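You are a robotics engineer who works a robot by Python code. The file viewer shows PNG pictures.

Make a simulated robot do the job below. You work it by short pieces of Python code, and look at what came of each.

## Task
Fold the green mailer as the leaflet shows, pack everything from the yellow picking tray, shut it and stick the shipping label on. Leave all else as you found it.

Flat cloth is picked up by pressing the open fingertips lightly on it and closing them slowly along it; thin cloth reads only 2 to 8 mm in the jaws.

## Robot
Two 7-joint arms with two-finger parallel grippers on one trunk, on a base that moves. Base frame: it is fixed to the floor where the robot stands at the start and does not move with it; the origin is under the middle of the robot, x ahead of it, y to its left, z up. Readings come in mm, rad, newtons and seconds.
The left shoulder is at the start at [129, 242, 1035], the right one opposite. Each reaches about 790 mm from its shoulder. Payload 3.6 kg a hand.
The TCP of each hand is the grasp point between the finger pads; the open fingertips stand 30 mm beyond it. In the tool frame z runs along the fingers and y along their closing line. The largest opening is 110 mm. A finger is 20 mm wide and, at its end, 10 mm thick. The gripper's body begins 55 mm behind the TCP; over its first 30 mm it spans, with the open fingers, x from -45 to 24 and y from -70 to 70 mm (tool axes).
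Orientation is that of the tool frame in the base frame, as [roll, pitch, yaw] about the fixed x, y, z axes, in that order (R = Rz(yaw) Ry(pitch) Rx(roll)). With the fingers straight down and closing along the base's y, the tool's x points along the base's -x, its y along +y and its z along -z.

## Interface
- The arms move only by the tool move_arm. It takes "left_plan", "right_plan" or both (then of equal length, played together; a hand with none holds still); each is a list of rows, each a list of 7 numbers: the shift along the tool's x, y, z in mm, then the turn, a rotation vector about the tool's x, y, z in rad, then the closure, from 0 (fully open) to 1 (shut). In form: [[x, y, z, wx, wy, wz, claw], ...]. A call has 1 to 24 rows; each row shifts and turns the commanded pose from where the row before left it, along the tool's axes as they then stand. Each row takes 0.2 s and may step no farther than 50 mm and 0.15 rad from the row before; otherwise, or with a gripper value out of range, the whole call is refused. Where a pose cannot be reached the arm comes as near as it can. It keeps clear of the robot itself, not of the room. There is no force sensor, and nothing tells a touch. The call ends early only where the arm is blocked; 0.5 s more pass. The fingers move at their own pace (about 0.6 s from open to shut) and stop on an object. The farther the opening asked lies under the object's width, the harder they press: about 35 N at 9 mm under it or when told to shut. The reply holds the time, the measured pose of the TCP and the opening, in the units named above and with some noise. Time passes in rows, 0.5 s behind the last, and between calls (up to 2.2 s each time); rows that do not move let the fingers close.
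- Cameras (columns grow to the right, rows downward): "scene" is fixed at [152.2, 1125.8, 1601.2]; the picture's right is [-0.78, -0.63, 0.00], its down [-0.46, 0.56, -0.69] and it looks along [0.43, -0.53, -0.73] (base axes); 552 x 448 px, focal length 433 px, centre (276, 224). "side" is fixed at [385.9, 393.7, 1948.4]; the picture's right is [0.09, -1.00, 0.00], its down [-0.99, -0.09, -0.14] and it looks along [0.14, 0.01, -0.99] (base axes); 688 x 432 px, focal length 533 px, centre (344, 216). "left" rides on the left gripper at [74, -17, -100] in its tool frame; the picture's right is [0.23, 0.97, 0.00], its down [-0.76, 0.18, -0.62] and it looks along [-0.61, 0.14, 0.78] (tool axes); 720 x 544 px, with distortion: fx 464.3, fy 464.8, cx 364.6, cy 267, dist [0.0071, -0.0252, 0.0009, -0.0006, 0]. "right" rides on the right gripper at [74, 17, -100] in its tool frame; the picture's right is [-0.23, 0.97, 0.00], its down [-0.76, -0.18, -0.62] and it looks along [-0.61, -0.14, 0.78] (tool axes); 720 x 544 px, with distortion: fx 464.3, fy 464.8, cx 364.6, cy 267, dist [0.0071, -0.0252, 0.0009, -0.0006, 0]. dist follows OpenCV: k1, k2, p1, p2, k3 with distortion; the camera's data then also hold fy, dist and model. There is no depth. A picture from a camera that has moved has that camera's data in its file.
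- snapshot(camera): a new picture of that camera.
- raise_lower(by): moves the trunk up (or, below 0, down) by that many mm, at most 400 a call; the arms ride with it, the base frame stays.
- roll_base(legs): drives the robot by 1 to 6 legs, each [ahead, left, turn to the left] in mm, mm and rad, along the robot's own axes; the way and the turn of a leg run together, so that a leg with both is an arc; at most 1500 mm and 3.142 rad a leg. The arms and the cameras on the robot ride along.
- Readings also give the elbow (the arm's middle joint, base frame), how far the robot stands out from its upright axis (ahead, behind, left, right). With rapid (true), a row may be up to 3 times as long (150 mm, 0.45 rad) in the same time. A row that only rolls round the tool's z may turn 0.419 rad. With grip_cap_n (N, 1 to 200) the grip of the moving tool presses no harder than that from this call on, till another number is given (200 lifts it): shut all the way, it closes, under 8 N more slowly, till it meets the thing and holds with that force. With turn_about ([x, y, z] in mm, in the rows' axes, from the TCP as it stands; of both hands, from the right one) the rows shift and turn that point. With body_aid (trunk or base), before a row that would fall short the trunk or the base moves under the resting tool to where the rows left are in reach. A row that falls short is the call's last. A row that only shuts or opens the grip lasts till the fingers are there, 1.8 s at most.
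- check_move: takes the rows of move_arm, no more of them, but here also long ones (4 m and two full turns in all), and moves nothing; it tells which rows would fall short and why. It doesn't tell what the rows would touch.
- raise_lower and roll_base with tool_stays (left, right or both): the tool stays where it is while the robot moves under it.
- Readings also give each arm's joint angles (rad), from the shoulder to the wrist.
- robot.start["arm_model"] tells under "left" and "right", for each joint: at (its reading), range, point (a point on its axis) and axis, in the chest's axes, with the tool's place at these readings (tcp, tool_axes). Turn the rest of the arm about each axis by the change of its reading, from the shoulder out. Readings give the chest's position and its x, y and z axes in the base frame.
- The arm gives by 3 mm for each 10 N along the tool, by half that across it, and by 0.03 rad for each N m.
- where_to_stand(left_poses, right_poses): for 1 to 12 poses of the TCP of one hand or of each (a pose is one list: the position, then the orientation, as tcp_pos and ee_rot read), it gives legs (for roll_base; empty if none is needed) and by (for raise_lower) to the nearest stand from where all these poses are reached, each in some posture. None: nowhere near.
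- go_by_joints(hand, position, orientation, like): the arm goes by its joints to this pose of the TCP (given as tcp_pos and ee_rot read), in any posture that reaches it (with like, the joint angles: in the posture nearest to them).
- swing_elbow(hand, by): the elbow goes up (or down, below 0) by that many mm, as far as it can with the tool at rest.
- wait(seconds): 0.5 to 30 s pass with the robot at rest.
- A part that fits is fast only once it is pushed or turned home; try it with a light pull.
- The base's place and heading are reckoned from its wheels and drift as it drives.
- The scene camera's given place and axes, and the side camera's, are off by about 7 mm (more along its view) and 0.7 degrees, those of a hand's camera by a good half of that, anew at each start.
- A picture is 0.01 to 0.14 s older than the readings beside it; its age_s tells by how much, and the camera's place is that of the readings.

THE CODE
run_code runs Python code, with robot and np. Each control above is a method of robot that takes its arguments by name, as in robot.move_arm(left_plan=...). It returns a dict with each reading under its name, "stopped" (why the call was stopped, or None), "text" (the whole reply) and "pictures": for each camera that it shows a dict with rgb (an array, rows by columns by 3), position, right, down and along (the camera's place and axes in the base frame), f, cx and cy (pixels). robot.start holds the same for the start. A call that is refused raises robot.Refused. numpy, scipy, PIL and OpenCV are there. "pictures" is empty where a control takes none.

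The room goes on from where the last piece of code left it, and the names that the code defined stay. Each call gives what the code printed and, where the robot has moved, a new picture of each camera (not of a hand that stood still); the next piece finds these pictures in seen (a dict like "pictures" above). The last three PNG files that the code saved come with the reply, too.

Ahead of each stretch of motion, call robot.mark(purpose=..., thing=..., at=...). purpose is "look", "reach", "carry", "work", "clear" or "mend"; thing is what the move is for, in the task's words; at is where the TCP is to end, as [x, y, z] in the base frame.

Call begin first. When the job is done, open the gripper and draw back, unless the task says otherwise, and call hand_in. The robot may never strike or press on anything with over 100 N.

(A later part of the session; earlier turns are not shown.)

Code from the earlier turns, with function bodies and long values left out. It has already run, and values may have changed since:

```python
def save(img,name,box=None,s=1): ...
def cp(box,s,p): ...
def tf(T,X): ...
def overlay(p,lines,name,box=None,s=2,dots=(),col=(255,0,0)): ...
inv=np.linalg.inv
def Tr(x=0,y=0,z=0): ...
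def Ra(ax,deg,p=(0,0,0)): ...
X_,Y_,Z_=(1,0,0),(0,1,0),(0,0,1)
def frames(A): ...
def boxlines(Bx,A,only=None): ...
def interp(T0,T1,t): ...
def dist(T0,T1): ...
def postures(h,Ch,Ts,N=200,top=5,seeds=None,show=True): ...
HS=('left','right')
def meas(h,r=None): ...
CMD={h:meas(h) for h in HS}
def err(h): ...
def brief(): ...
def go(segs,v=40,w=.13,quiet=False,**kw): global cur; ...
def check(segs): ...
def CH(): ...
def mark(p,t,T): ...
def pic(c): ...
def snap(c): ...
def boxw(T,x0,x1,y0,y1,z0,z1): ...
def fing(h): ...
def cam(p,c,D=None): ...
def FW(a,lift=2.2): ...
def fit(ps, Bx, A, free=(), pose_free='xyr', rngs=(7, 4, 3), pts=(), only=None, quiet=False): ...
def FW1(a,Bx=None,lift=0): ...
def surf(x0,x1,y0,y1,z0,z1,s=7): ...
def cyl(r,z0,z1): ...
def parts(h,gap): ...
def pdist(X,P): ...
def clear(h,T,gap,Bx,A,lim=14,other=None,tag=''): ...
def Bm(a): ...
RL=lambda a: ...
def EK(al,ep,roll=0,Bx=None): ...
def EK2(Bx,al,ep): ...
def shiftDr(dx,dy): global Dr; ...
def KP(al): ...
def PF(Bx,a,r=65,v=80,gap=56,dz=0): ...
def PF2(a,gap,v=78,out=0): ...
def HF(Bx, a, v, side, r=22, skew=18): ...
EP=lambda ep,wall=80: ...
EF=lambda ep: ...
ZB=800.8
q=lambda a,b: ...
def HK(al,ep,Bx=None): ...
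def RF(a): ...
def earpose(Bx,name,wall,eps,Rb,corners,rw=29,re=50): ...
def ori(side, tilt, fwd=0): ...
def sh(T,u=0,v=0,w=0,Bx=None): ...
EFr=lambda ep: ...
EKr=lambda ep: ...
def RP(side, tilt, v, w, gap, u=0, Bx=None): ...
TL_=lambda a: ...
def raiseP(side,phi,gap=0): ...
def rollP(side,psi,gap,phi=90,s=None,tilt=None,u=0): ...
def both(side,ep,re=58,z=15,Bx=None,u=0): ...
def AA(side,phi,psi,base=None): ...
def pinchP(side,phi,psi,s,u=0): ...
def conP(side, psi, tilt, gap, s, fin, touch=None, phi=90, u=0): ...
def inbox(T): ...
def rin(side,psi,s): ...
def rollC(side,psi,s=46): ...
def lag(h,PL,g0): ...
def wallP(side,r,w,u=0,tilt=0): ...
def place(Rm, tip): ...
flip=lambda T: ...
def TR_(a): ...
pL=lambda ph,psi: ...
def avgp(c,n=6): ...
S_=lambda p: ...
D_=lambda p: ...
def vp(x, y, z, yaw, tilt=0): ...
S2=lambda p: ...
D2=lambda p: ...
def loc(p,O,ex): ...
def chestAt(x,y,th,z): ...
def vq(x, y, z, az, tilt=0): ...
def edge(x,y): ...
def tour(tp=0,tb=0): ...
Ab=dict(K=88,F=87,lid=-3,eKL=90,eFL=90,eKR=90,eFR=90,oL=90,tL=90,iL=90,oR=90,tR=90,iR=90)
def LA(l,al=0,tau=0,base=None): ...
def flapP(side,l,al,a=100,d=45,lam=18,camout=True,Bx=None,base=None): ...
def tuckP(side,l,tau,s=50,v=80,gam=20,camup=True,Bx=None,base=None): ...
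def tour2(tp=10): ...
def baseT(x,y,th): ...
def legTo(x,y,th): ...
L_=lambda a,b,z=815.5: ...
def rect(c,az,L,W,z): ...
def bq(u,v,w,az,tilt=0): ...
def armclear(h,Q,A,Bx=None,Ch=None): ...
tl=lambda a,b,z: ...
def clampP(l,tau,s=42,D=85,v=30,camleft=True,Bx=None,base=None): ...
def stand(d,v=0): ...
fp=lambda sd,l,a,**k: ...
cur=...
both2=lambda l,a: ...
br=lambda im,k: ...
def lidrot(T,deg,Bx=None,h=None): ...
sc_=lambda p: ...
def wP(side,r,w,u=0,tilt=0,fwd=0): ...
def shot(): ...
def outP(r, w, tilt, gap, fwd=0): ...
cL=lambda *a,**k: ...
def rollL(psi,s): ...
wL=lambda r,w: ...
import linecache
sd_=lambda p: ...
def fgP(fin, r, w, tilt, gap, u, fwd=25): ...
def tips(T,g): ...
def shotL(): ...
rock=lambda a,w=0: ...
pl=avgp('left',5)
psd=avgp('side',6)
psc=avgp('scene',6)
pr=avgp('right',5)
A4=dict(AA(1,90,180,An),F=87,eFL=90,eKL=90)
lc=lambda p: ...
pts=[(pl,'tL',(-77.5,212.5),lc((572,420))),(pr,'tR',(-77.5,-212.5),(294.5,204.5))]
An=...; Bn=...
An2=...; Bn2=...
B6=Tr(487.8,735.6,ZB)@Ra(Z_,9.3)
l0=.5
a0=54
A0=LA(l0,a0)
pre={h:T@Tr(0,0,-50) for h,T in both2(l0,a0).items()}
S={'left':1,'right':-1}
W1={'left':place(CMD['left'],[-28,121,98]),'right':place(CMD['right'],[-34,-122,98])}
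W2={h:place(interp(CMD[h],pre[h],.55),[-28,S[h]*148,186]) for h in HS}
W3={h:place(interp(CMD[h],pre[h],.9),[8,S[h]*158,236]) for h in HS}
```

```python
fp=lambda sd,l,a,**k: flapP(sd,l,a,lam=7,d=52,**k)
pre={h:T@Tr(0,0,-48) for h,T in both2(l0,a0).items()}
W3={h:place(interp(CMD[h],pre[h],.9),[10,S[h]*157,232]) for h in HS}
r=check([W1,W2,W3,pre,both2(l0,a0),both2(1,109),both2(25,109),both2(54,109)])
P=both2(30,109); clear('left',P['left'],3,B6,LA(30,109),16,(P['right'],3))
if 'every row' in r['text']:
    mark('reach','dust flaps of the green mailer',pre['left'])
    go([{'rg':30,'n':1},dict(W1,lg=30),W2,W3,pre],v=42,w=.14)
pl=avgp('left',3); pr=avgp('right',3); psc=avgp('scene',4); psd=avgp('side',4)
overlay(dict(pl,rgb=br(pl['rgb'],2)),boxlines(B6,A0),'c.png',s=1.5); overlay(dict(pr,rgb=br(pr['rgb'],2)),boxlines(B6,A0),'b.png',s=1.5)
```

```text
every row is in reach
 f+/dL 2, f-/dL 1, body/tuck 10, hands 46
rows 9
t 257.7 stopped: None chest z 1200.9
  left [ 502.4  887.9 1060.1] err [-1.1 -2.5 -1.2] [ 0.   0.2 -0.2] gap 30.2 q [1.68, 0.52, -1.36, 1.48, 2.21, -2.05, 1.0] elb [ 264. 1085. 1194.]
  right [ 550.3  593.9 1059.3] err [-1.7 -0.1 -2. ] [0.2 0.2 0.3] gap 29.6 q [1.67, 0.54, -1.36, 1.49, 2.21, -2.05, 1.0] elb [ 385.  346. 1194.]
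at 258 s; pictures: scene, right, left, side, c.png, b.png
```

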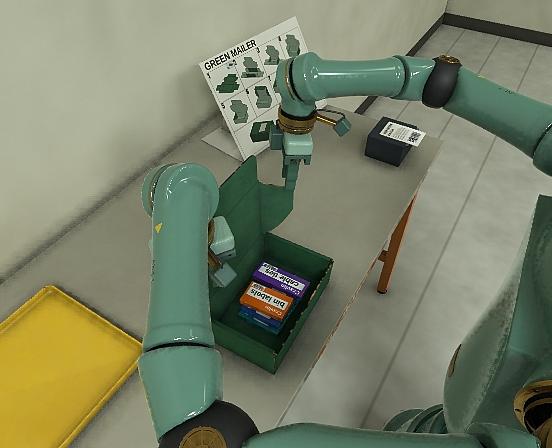

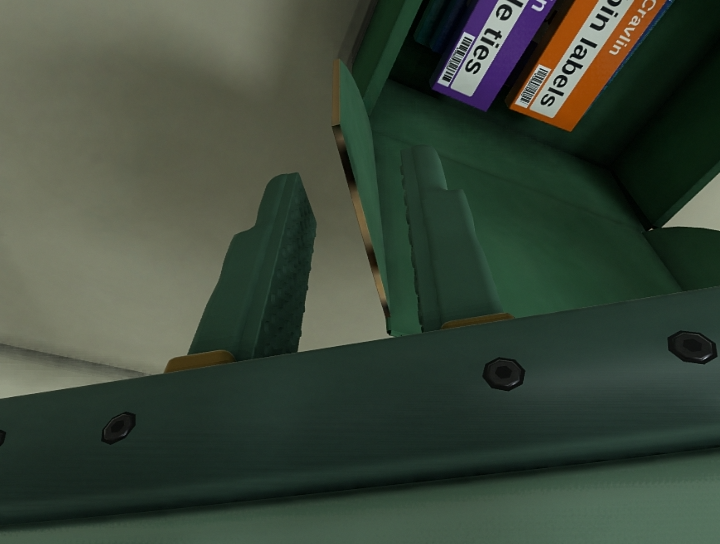

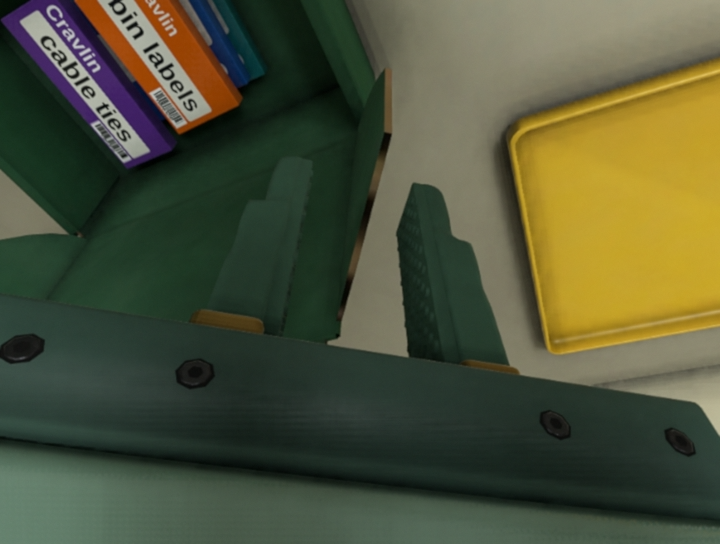

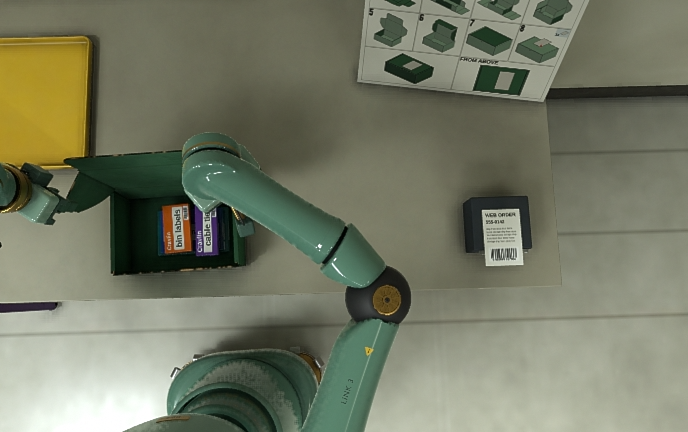

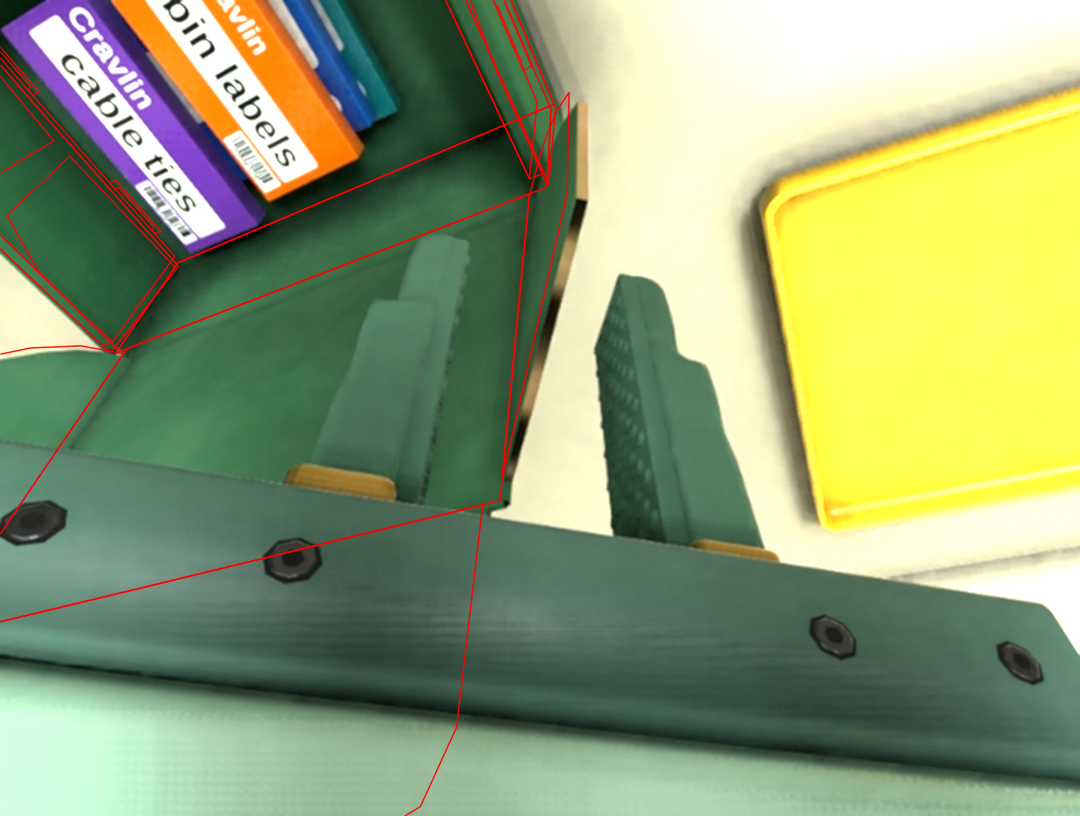

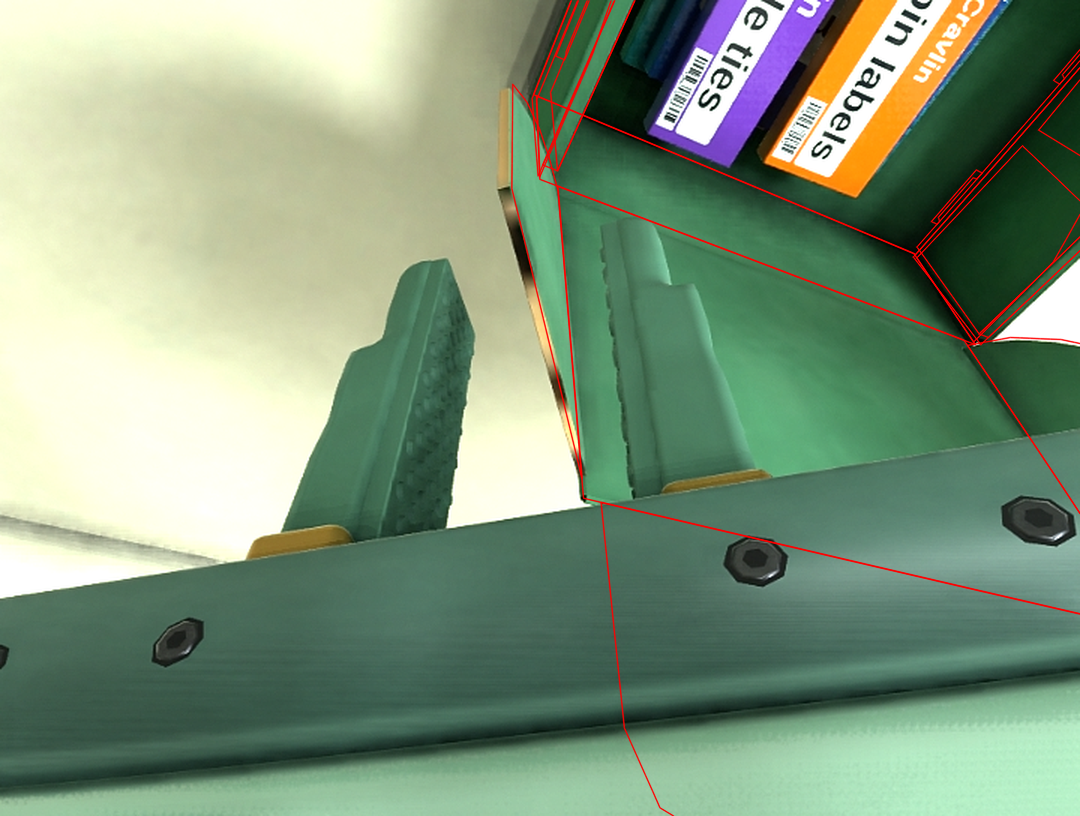

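```python
Ab.update(K=86.5); l0=1.0
mark('reach','dust flaps of the green mailer',fp(1,l0,53))
go([dict(both2(l0,53),n=2,lg=22,rg=22),{'lg':0,'rg':0,'n':1}])
if max(cur['left_finger_gap'],cur['right_finger_gap'])<4 and min(cur['left_finger_gap'],cur['right_finger_gap'])>1.2:
    mark('work','dust flaps of the green mailer',fp(1,3,109))
    go([dict(both2(l0+2*(a-53)/56,a),n=1) for a in (59,67,75,83,91,99,105,109)],w=.145)
pl=avgp('left',2); pr=avgp('right',2); psc=avgp('scene',3); psd=avgp('side',3)
overlay(dict(pl,rgb=br(pl['rgb'],2)),boxlines(B6,LA(3,109)),'c.png',s=1.4); overlay(dict(pr,rgb=br(pr['rgb'],2)),boxlines(B6,LA(3,109)),'b.png',s=1.4)
overlay(dict(psc,rgb=br(psc['rgb'],1.5)),boxlines(B6,LA(3,109)),'a.png',box=(170,140,370,380),s=5)
```

```text
rows 3
t 259.1 stopped: None chest z 1200.9
  left [ 510.1  887.6 1012.1] err [ 0.1 -1.1 -1.6] [ 0.8 -0.1  0.1] gap 2.2 q [1.58, 0.5, -1.36, 1.44, 2.08, -1.98, 0.93] elb [ 269. 1077. 1168.]
  right [ 557.2  597.9 1014.3] err [-0.5  0.3  0.6] [-0.6 -0.4  0.1] gap 2.5 q [1.58, 0.52, -1.35, 1.46, 2.08, -1.98, 0.92] elb [ 384.  352. 1167.]
rows 8
t 261.3 stopped: None chest z 1200.5
  left [ 505.3  835.2 1011.7] err [-0.6 -0.5 -0.7] [-0.3 -0.1  0.3] gap 2.2 q [1.72, 0.38, -1.58, 1.47, 2.07, -1.88, 2.03] elb [ 288. 1046. 1202.]
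  right [ 536.4  645.7 1012. ] err [-0.5 -0.8 -0.4] [ 0.4 -0.1 -0.5] gap 2.1 q [1.72, 0.39, -1.58, 1.48, 2.07, -1.88, 2.04] elb [ 393.  391. 1201.]
at 261 s; pictures: scene, right, left, side, c.png, b.png, a.png
```

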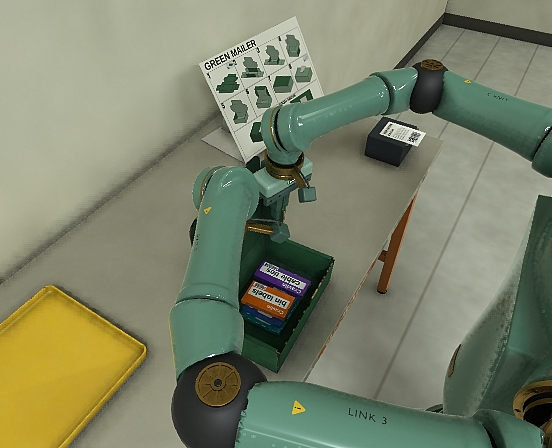

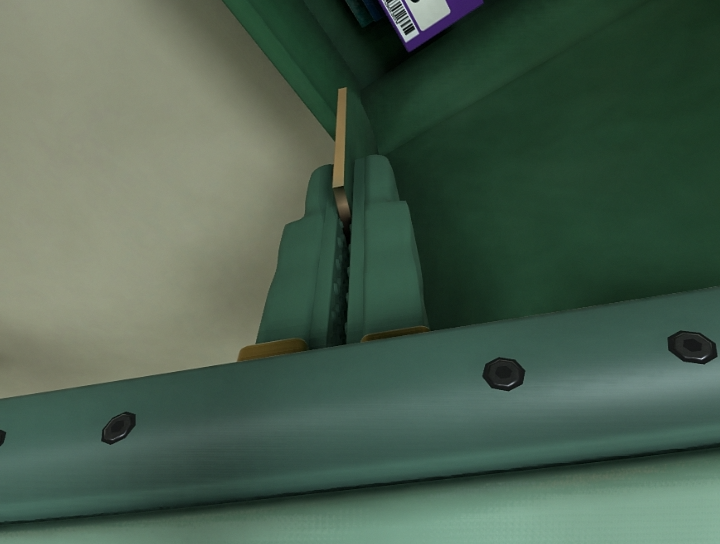

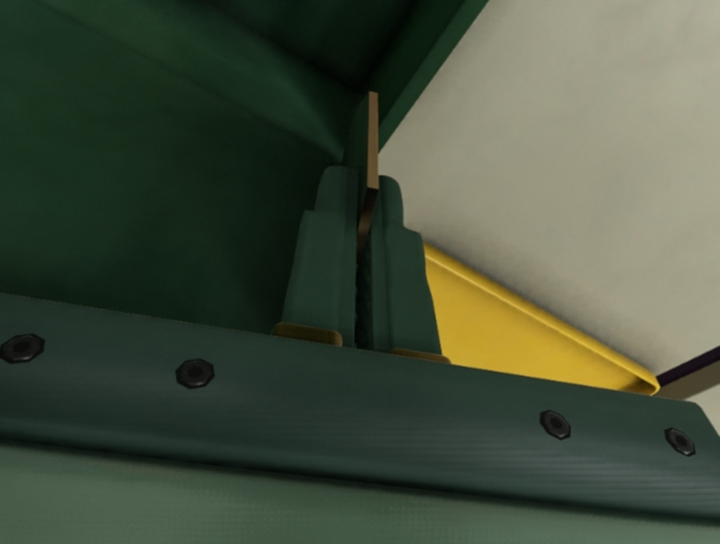

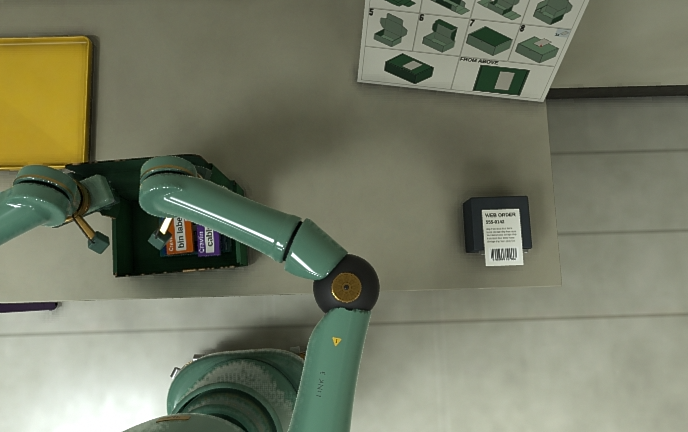

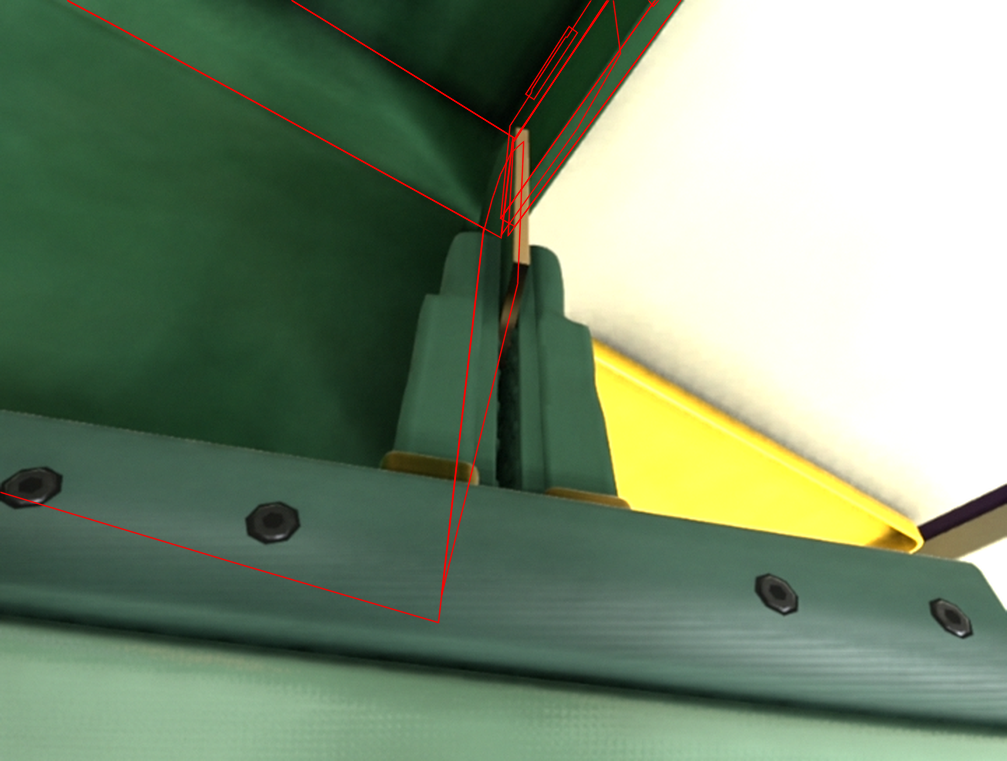

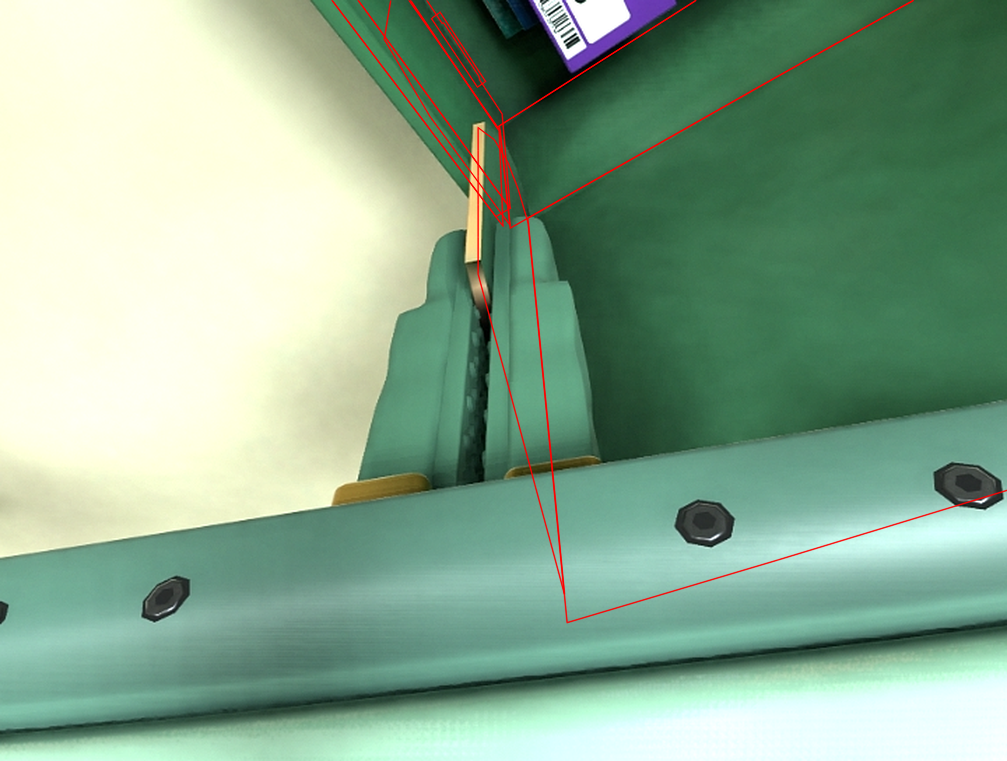

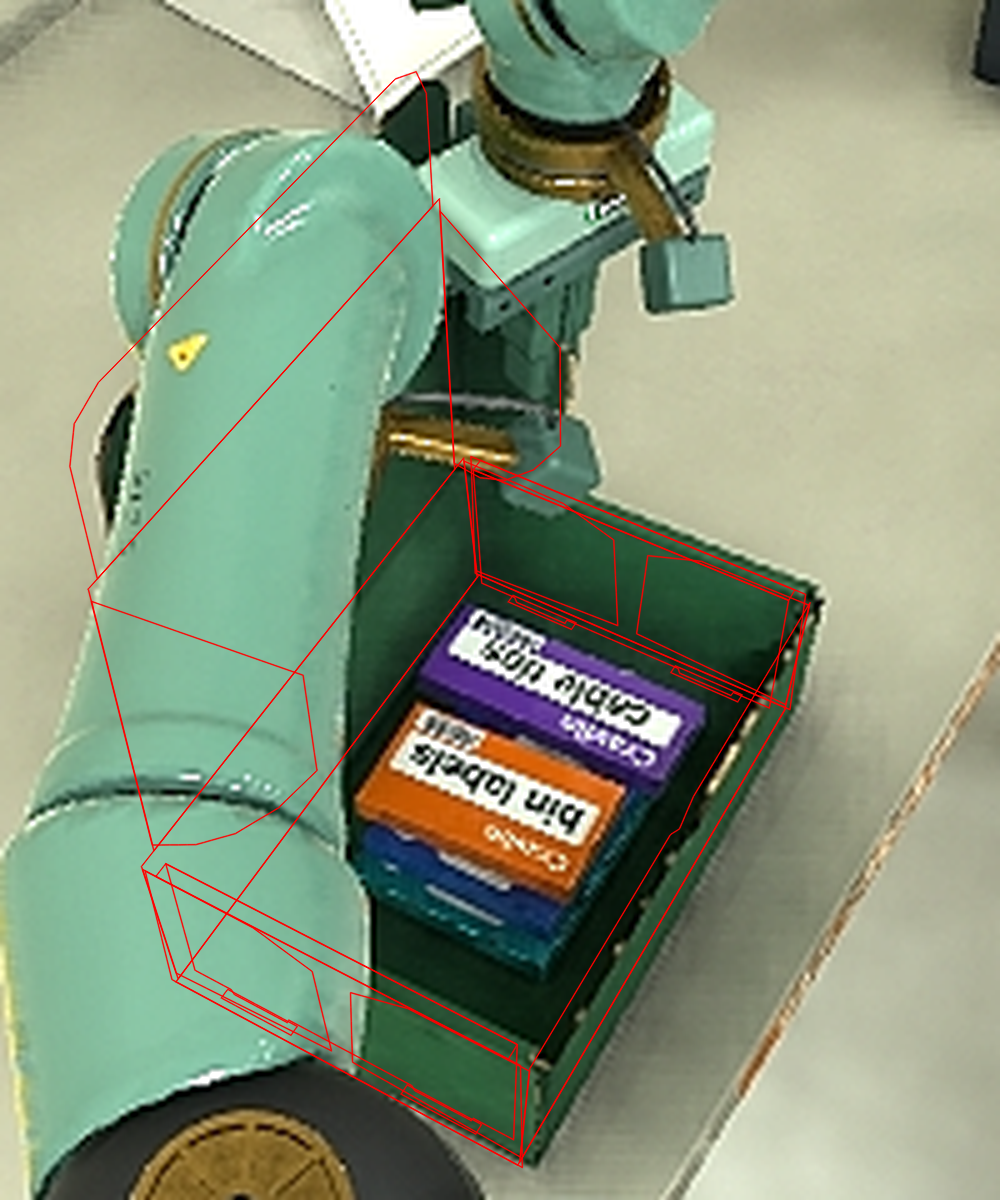

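```python
hg=np.array([83.5,0,81.4]); M0_={h:CMD[h].copy() for h in HS}
lt=lambda a: dict({h:lidrot(M0_[h],a) for h in HS},n=1)
mark('work','lid of the green mailer',lidrot(M0_['left'],50))
def errs(): return {h:np.round(inv(B6)[:3,:3]@(meas(h)[:3,3]-CMD[h][:3,3]),1).tolist() for h in HS}
for st in ((5,11,16),(21,25)):
    go([lt(a) for a in st],w=.145,quiet=True); e=errs(); print(st,e)
    if max(abs(e[h][2]) for h in HS)>3.5: break
pl=avgp('left',2); pr=avgp('right',2); psc=avgp('scene',3); psd=avgp('side',3)
save(br(pl['rgb'],2.5),'c.png',box=(200,0,560,280),s=3); save(br(pr['rgb'],2.5),'b.png',box=(180,0,540,280),s=3)
```

```text
(5, 11, 16) {'left': [-0.3, -1.1, 0.2], 'right': [-0.7, -2.0, 0.2]}
(21, 25) {'left': [-0.9, -0.0, 0.0], 'right': [-0.1, -1.8, 0.6]}
at 263 s; pictures: scene, right, left, side, c.png, b.png
```

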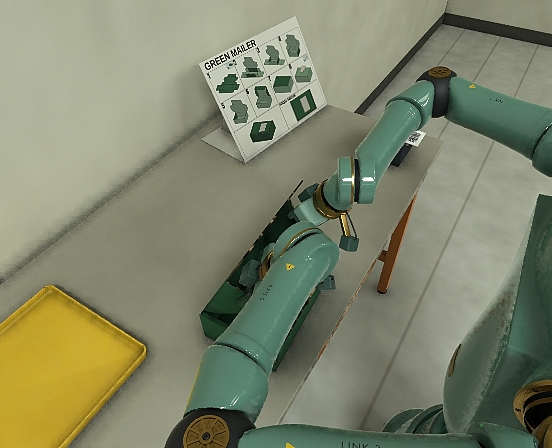

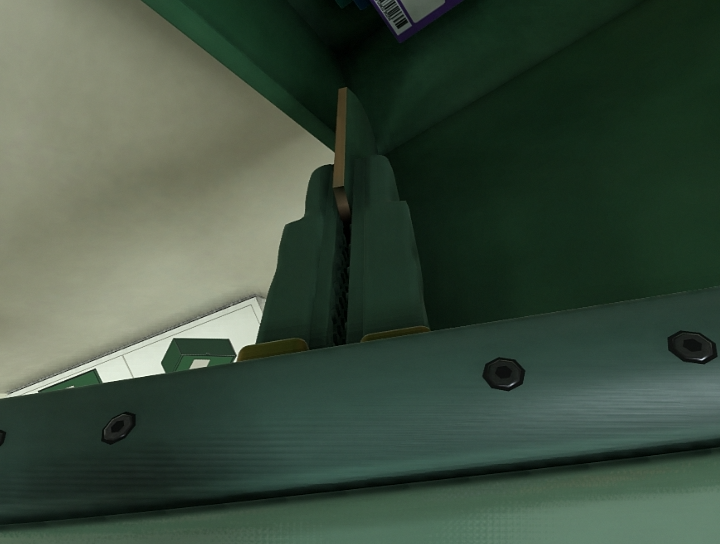

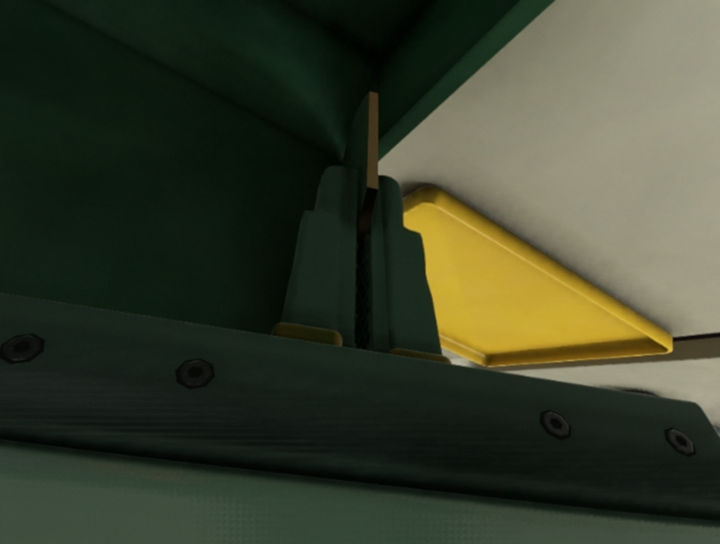

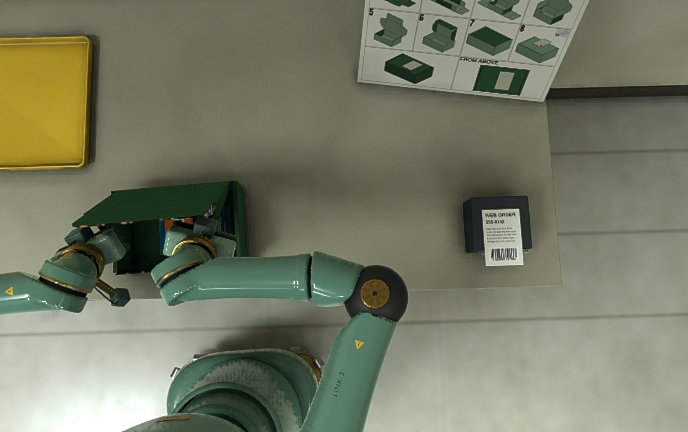

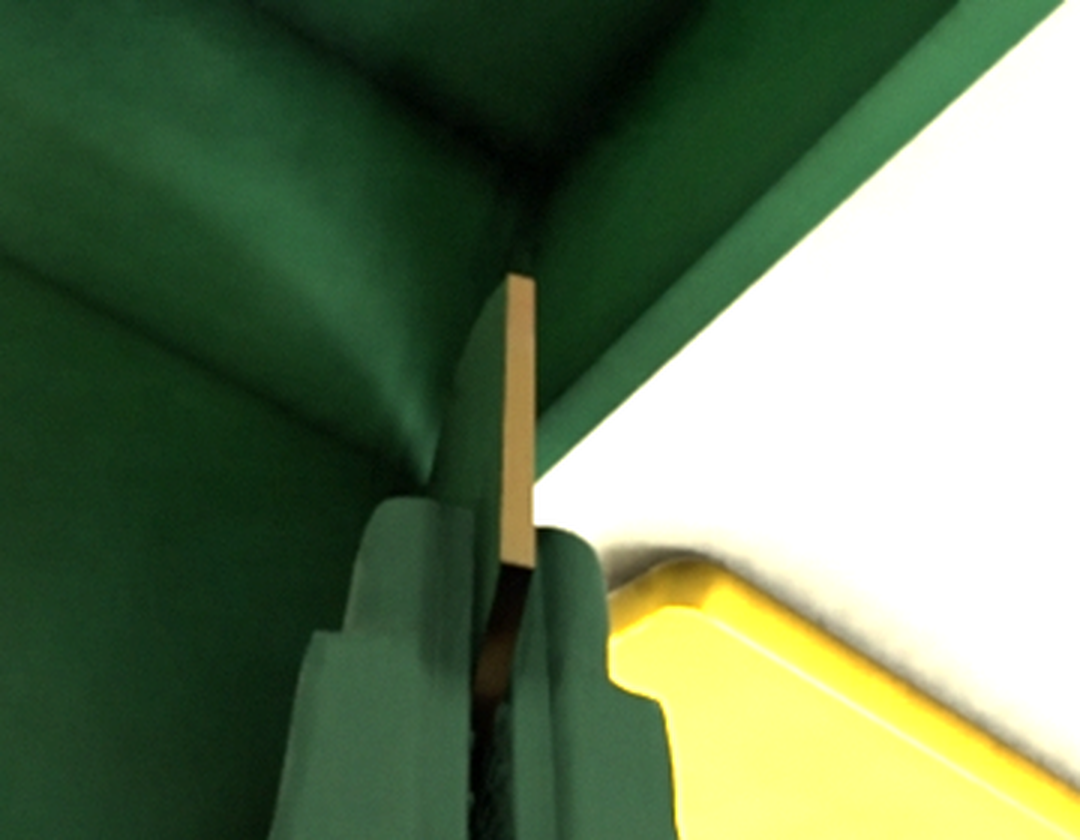

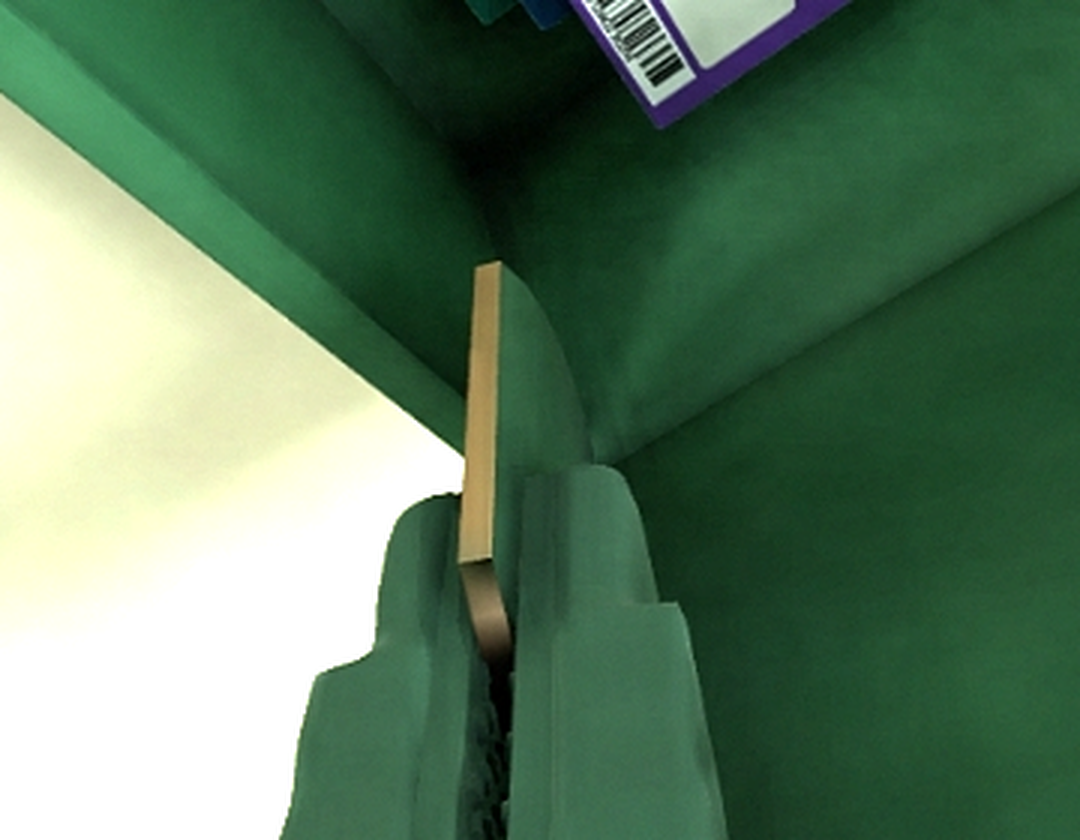

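```python
for st in ((31,37),(43,48,52)):
    go([lt(a) for a in st],w=.145,quiet=True); e=errs(); print(st,e)
    if max(abs(e[h][2]) for h in HS)>3.5: break
brief()
pl=avgp('left',3); pr=avgp('right',3); psc=avgp('scene',6); psd=avgp('side',6)
A1=dict(LA(52,109),K=89)
Bn,An=fit([psd,psc],sh(B6,u=-1,v=-2),A1,free=('K','lid','tuck'),rngs=(8,5,3),only=['base','F','K','lid','tuck','oL','tL','oR','tR'])
overlay(dict(psc,rgb=br(psc['rgb'],1.5)),boxlines(Bn,An),'b.png',box=(170,170,370,390),s=5)
overlay(dict(psd,rgb=br(psd['rgb'],1.5)),boxlines(Bn,An),'a.png',box=(60,155,290,325),s=5)
overlay(dict(pr,rgb=br(pr['rgb'],2)),boxlines(Bn,An),'c.png',s=1.4)
```

```text
(31, 37) {'left': [-1.0, -1.1, 0.1], 'right': [-0.8, -0.3, -0.2]}
(43, 48, 52) {'left': [-2.2, 0.1, 0.1], 'right': [-0.5, 0.5, -1.1]}
t 265.0 stopped: None chest z 1200.5
  left [421.2 821.9 923.4] err [-2.2 -0.3  0.1] [-0.5  0.3  0.2] gap 2.2 q [1.33, 0.51, -1.84, 2.18, 0.75, -2.06, 2.84] elb [ 244. 1076. 1084.]
  right [453.8 633.4 922.2] err [-0.6  0.4 -1.1] [ 0.9  0.3 -0.3] gap 2.1 q [1.34, 0.52, -1.86, 2.18, 0.75, -2.06, 2.87] elb [ 365.  350. 1089.]
n [179, 152] rms 0.46 pos [490.2 733.  800.8] rpy [0.  0.  9.7] {'K': (91.2, 0.3), 'lid': (51.7, 0.4), 'tuck': (-1.9, 1.1)}
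at 265 s; pictures: scene, right, left, side, b.png, a.png, c.png
```

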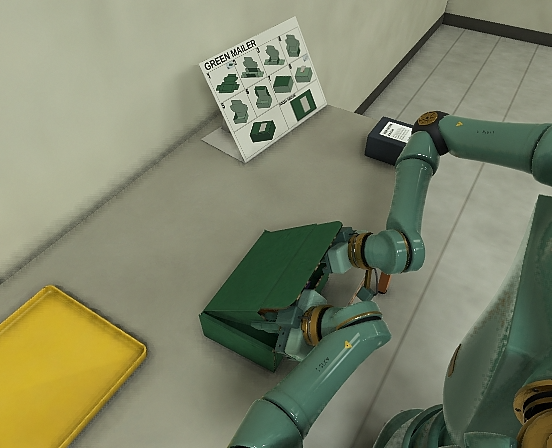

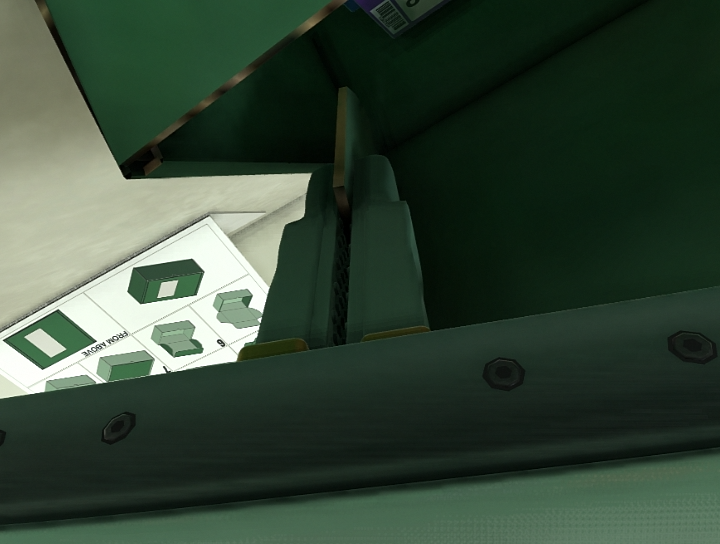

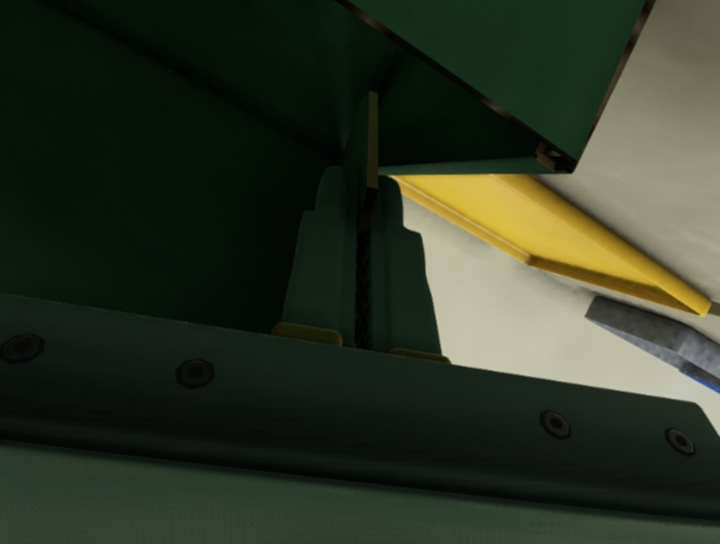

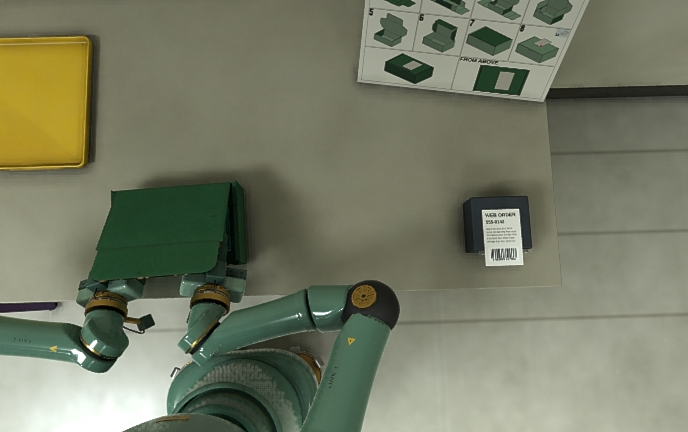

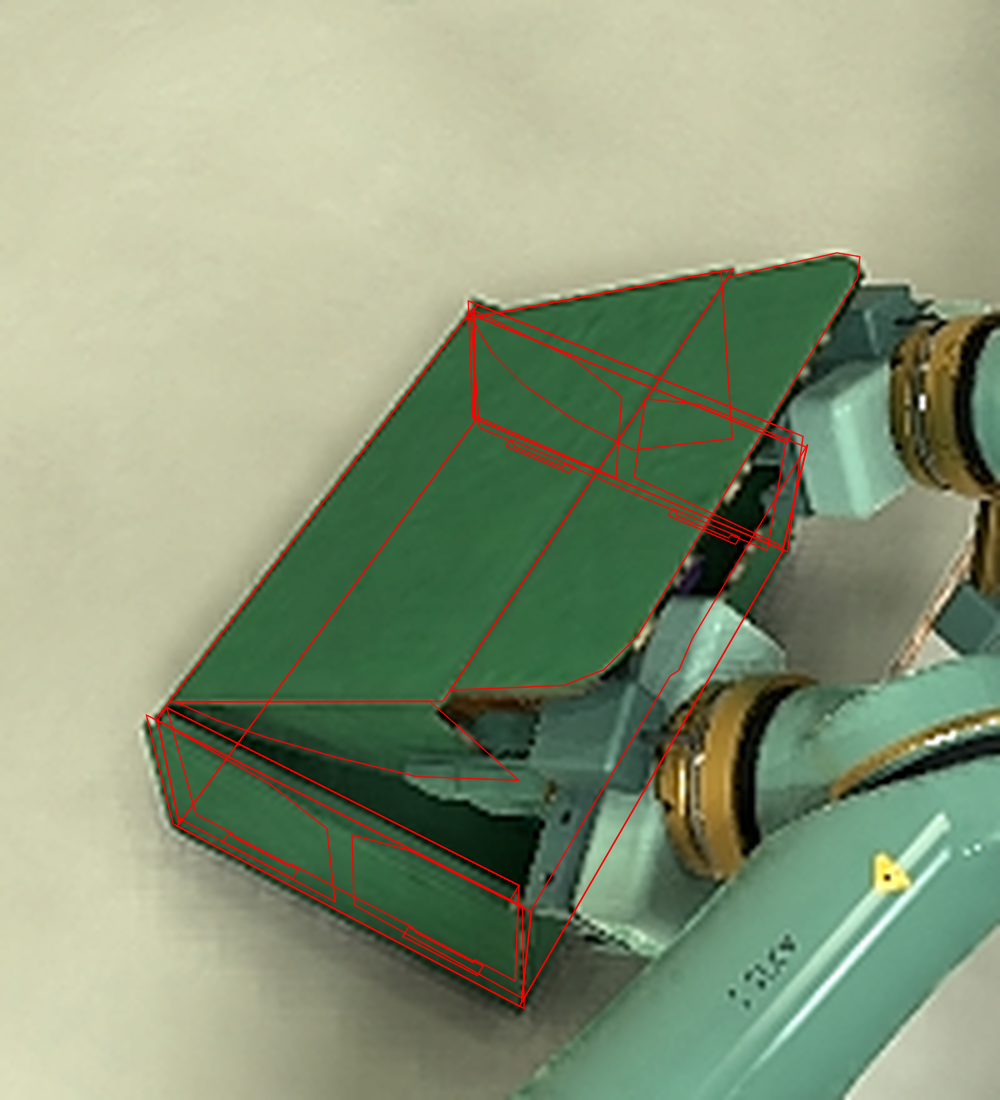

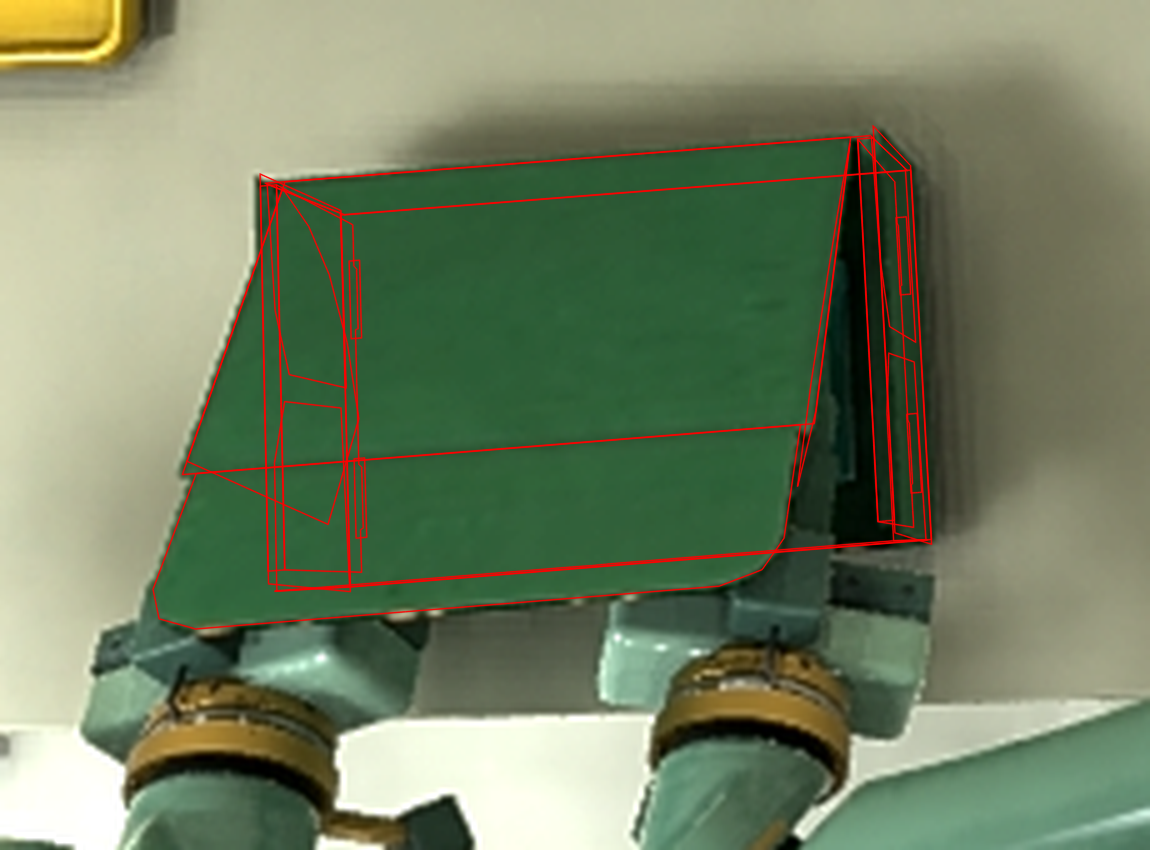

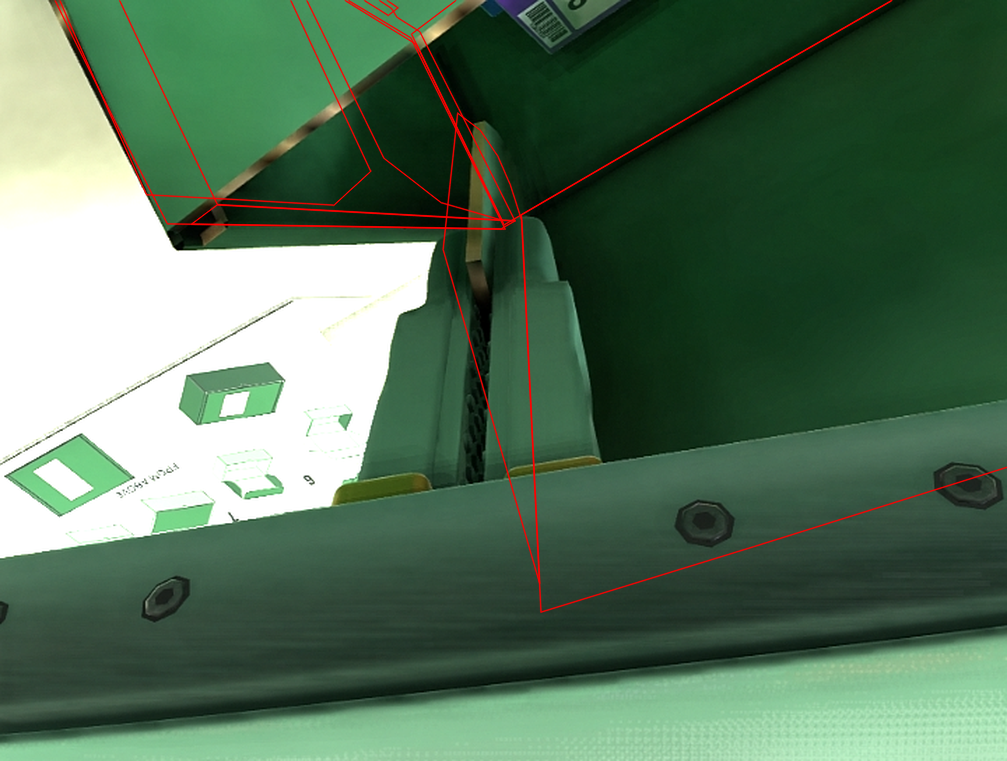

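```python
B6=Tr(489.8,735.3,ZB)@Ra(Z_,9.75); Ab.update(K=90.5,F=86.5); l1=52.3
Lf=B6@frames(LA(l1))['lid']
def lidc(T): X=inv(Lf)@T; return np.round(X[:3,3]+30*X[:3,2]-[162,0,0],1)
def placeL(Rm,c): T=np.eye(4); T[:3,:3]=Rm[:3,:3]; T[:3,3]=tf(Lf,[162+c[0],c[1],c[2]])-30*Rm[:3,2]; return T
print(lidc(meas('left')),lidc(meas('right')))
A1=LA(l1,109); A1r=dict(A1,dR=89)
TK=lambda t,l=l1: tuckP(-1,l,t,camup=False)
R0=CMD['right']; Rp=TK(0)@Tr(0,0,-48); print(lidc(Rp),dist(R0,Rp))
RW=[placeL(R0,(100,-101,50)),placeL(R0,(146,-106,54)),placeL(interp(R0,Rp,.22),(172,-150,46)),placeL(interp(R0,Rp,.62),(208,-160,20)),placeL(interp(R0,Rp,.9),(226,-142,3)),Rp]
Lh=(CMD['left'],3)
for a,b in zip([R0]+RW[:-1],RW):
    for f in (.5,1): T=interp(a,b,f); clear('right',T,34,B6,A1r,18,Lh,str(lidc(T)))
for t in (0,30,60,80,90): clear('right',TK(t),3,B6,dict(LA(l1,89,t)),18,None,'tau %d'%t)
r=check([{'right':T} for T in RW+[TK(0),TK(45),TK(88),TK(88)@Tr(0,0,-50)]])
o=postures('right',CH(),[R0]+RW+[TK(0),TK(45),TK(88),TK(88)@Tr(0,0,-50)],seeds=[np.array(cur['right_joint angles'])],top=1); print(o[0].round(2))
```

```text
[100.7  97.9  44.9] [ 99.8 -95.6  45.7]
[ 224.9 -125.1   -0. ] (np.float64(129.25244483072916), np.float64(1.7507420682515684))
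[100.1 -98.6  47.2] f-/eFR 11, f-/oR 7, f-/tR 7, f-/iR 8, f-/dR 0, body/tuck 6, hands 48
[ 100. -101.   50.] f-/eFR 9, f-/oR 5, f-/tR 5, f-/iR 6, f-/dR 0, body/tuck 9, hands 51
[ 123.  -103.5   52. ] f-/oR 17, f-/tR 17, f-/dR 1, body/tuck 11, hands 55
[ 146. -106.   54.] f-/dR 16, body/tuck 14, hands 58
[ 158.7 -128.1   50.2] body/tuck 13, hands 92
[ 172. -150.   46.] hands 127
[ 189.1 -154.7   34. ] hands 151
[ 208. -160.   20.] hands 179
[ 216.8 -150.6   12. ] hands 178
[ 226. -142.    3.] hands 170
[ 225.5 -133.5    1.6] hands 161
[ 224.9 -125.1   -0. ] hands 152
tau 0 f+/tuck 1, f-/tuck 2
tau 30 f+/tuck 2, f-/tuck 1
tau 60 f+/tuck 2, f-/tuck 1
tau 80 f+/tuck 1, f-/tuck 1, f-/dR 17
tau 90 f+/tuck 1, f-/tuck 2, f-/dR 8, wrist/table 7
right hand would fall short: row 3, 4, 5 (row 3: joint 4 at its end (1 is at the shoulder); short by 18.0 mm and 0.105 rad; another posture of the arm reaches the last pose; with body_aid the robot looks for a place from which the rows are in reach)
 mg 0.02 err 0.067 jump 0.24 [0.86, 0.52, -1.36, 2.18, 0.49, -2.03, 2.38] -> [0.12, 0.27, 0.01, 1.58, 2.61, -1.64, -0.43] elb [300. 327. 990.] [126. 346. 897.]
[[ 0.9  0.5 -1.4  2.2  0.5 -2.   2.4]
 [ 0.8  0.5 -1.4  2.2  0.5 -2.   2.4]
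 [ 0.7  0.5 -1.3  2.4  0.5 -2.2  2.4]
 [ 0.8  0.9 -1.1  2.5  0.8 -1.7  2.3]
 [ 0.9  1.4 -1.   2.4  1.3 -0.7  1.9]
 [ 0.8  1.3 -0.9  2.2  2.3 -0.5  1.1]
 [ 0.6  1.2 -0.8  2.2  2.5 -0.6  1. ]
 [ 0.7  1.1 -0.9  2.1  2.2 -0.5  1.2]
 [ 0.1  0.7 -0.4  2.   2.3 -0.8  0.2]
 [ 0.2  0.2 -0.1  1.6  2.5 -1.5 -0.5]
 [ 0.1  0.3  0.   1.6  2.6 -1.6 -0.4]]
at 265 s; pictures: scene, side
```

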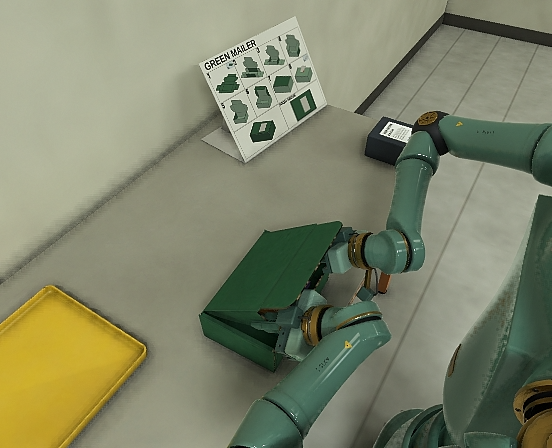

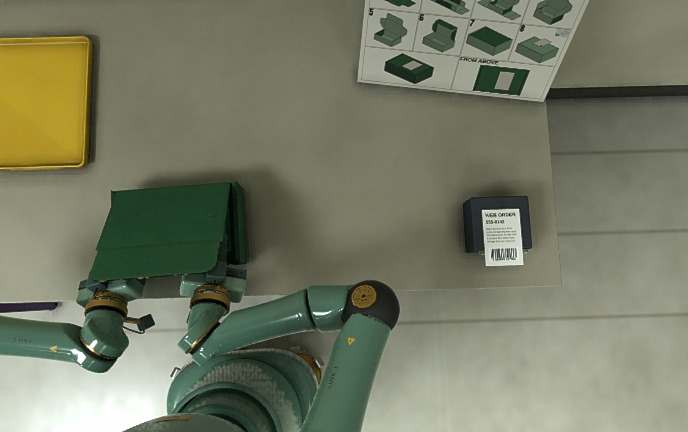

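```python
qr=np.array(cur['right_joint angles'])
P1=placeL(R0,(143,-105,52))
for gam in (0,8,14):
    TKg=lambda t: tuckP(-1,l1,t,gam=gam,camup=False)
    print('gam',gam)
    o=postures('right',CH(),[TKg(0)@Tr(0,0,-46),TKg(0),TKg(30),TKg(60),TKg(88),TKg(88)@Tr(0,0,-50)],seeds=[qr,[.7,1.1,-.9,2.1,2.2,-.5,1.2]],top=2)
    clear('right',TKg(88),3,B6,dict(LA(l1,89,88)),40,None,'tau 88')
```

```text
gam 0
 mg 0.31 err 0.000 jump 0.10 [1.7, 1.02, -2.21, 1.78, 0.09, 1.11, 2.69] -> [1.16, 0.99, -1.65, 1.57, -0.27, 1.17, 1.29] elb [ 309.  205. 1180.] [ 291.  211. 1093.]
 mg 0.29 err 0.000 jump 0.10 [0.36, 0.56, -0.16, 1.78, 2.57, -1.59, 1.43] -> [0.33, 0.24, 0.1, 1.57, 2.5, -2.06, 0.02] elb [200. 279. 944.] [185. 364. 906.]
tau 88 f+/tuck 1, f+/dR 22, f-/tuck 1, f-/oR 38, f-/tR 38, f-/iR 38, f-/dR 5
gam 8
 mg 0.35 err 0.000 jump 0.11 [0.32, 0.76, -0.26, 1.94, 2.47, -1.24, 1.34] -> [0.24, 0.25, 0.08, 1.58, 2.52, -1.88, -0.15] elb [191. 230. 976.] [160. 357. 901.]
 mg 0.26 err 0.000 jump 0.11 [1.8, 1.1, -2.27, 1.94, 0.19, 0.86, 2.74] -> [1.04, 0.99, -1.61, 1.58, -0.13, 1.16, 1.14] elb [ 290.  186. 1194.] [ 279.  209. 1076.]
tau 88 f+/tuck 1, f+/dR 24, f-/F 36, f-/tuck 1, f-/eFR 37, f-/oR 33, f-/tR 33, f-/iR 34, f-/dR 7, body/eFR 39, body/oR 37, body/tR 37
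gam 14
 mg 0.31 err 0.000 jump 0.13 [0.33, 0.92, -0.36, 2.06, 2.4, -0.98, 1.29] -> [0.18, 0.26, 0.05, 1.58, 2.55, -1.76, -0.28] elb [ 190.  196. 1010.] [142. 352. 898.]
 mg 0.23 err 0.000 jump 0.13 [1.88, 1.16, -2.32, 2.05, 0.28, 0.67, 2.77] -> [0.95, 0.98, -1.57, 1.58, -0.04, 1.18, 1.02] elb [ 277.  176. 1204.] [ 270.  210. 1062.]
tau 88 f+/tuck 1, f+/dR 25, f-/F 32, f-/tuck 1, f-/eFR 33, f-/oR 29, f-/tR 29, f-/iR 30, f-/dR 9, body/F 35, body/eFR 35, body/oR 33, body/tR 33, body/iR 40, cam/table 37, wrist/table 31
at 265 s; pictures: none, as the robot has not moved
```

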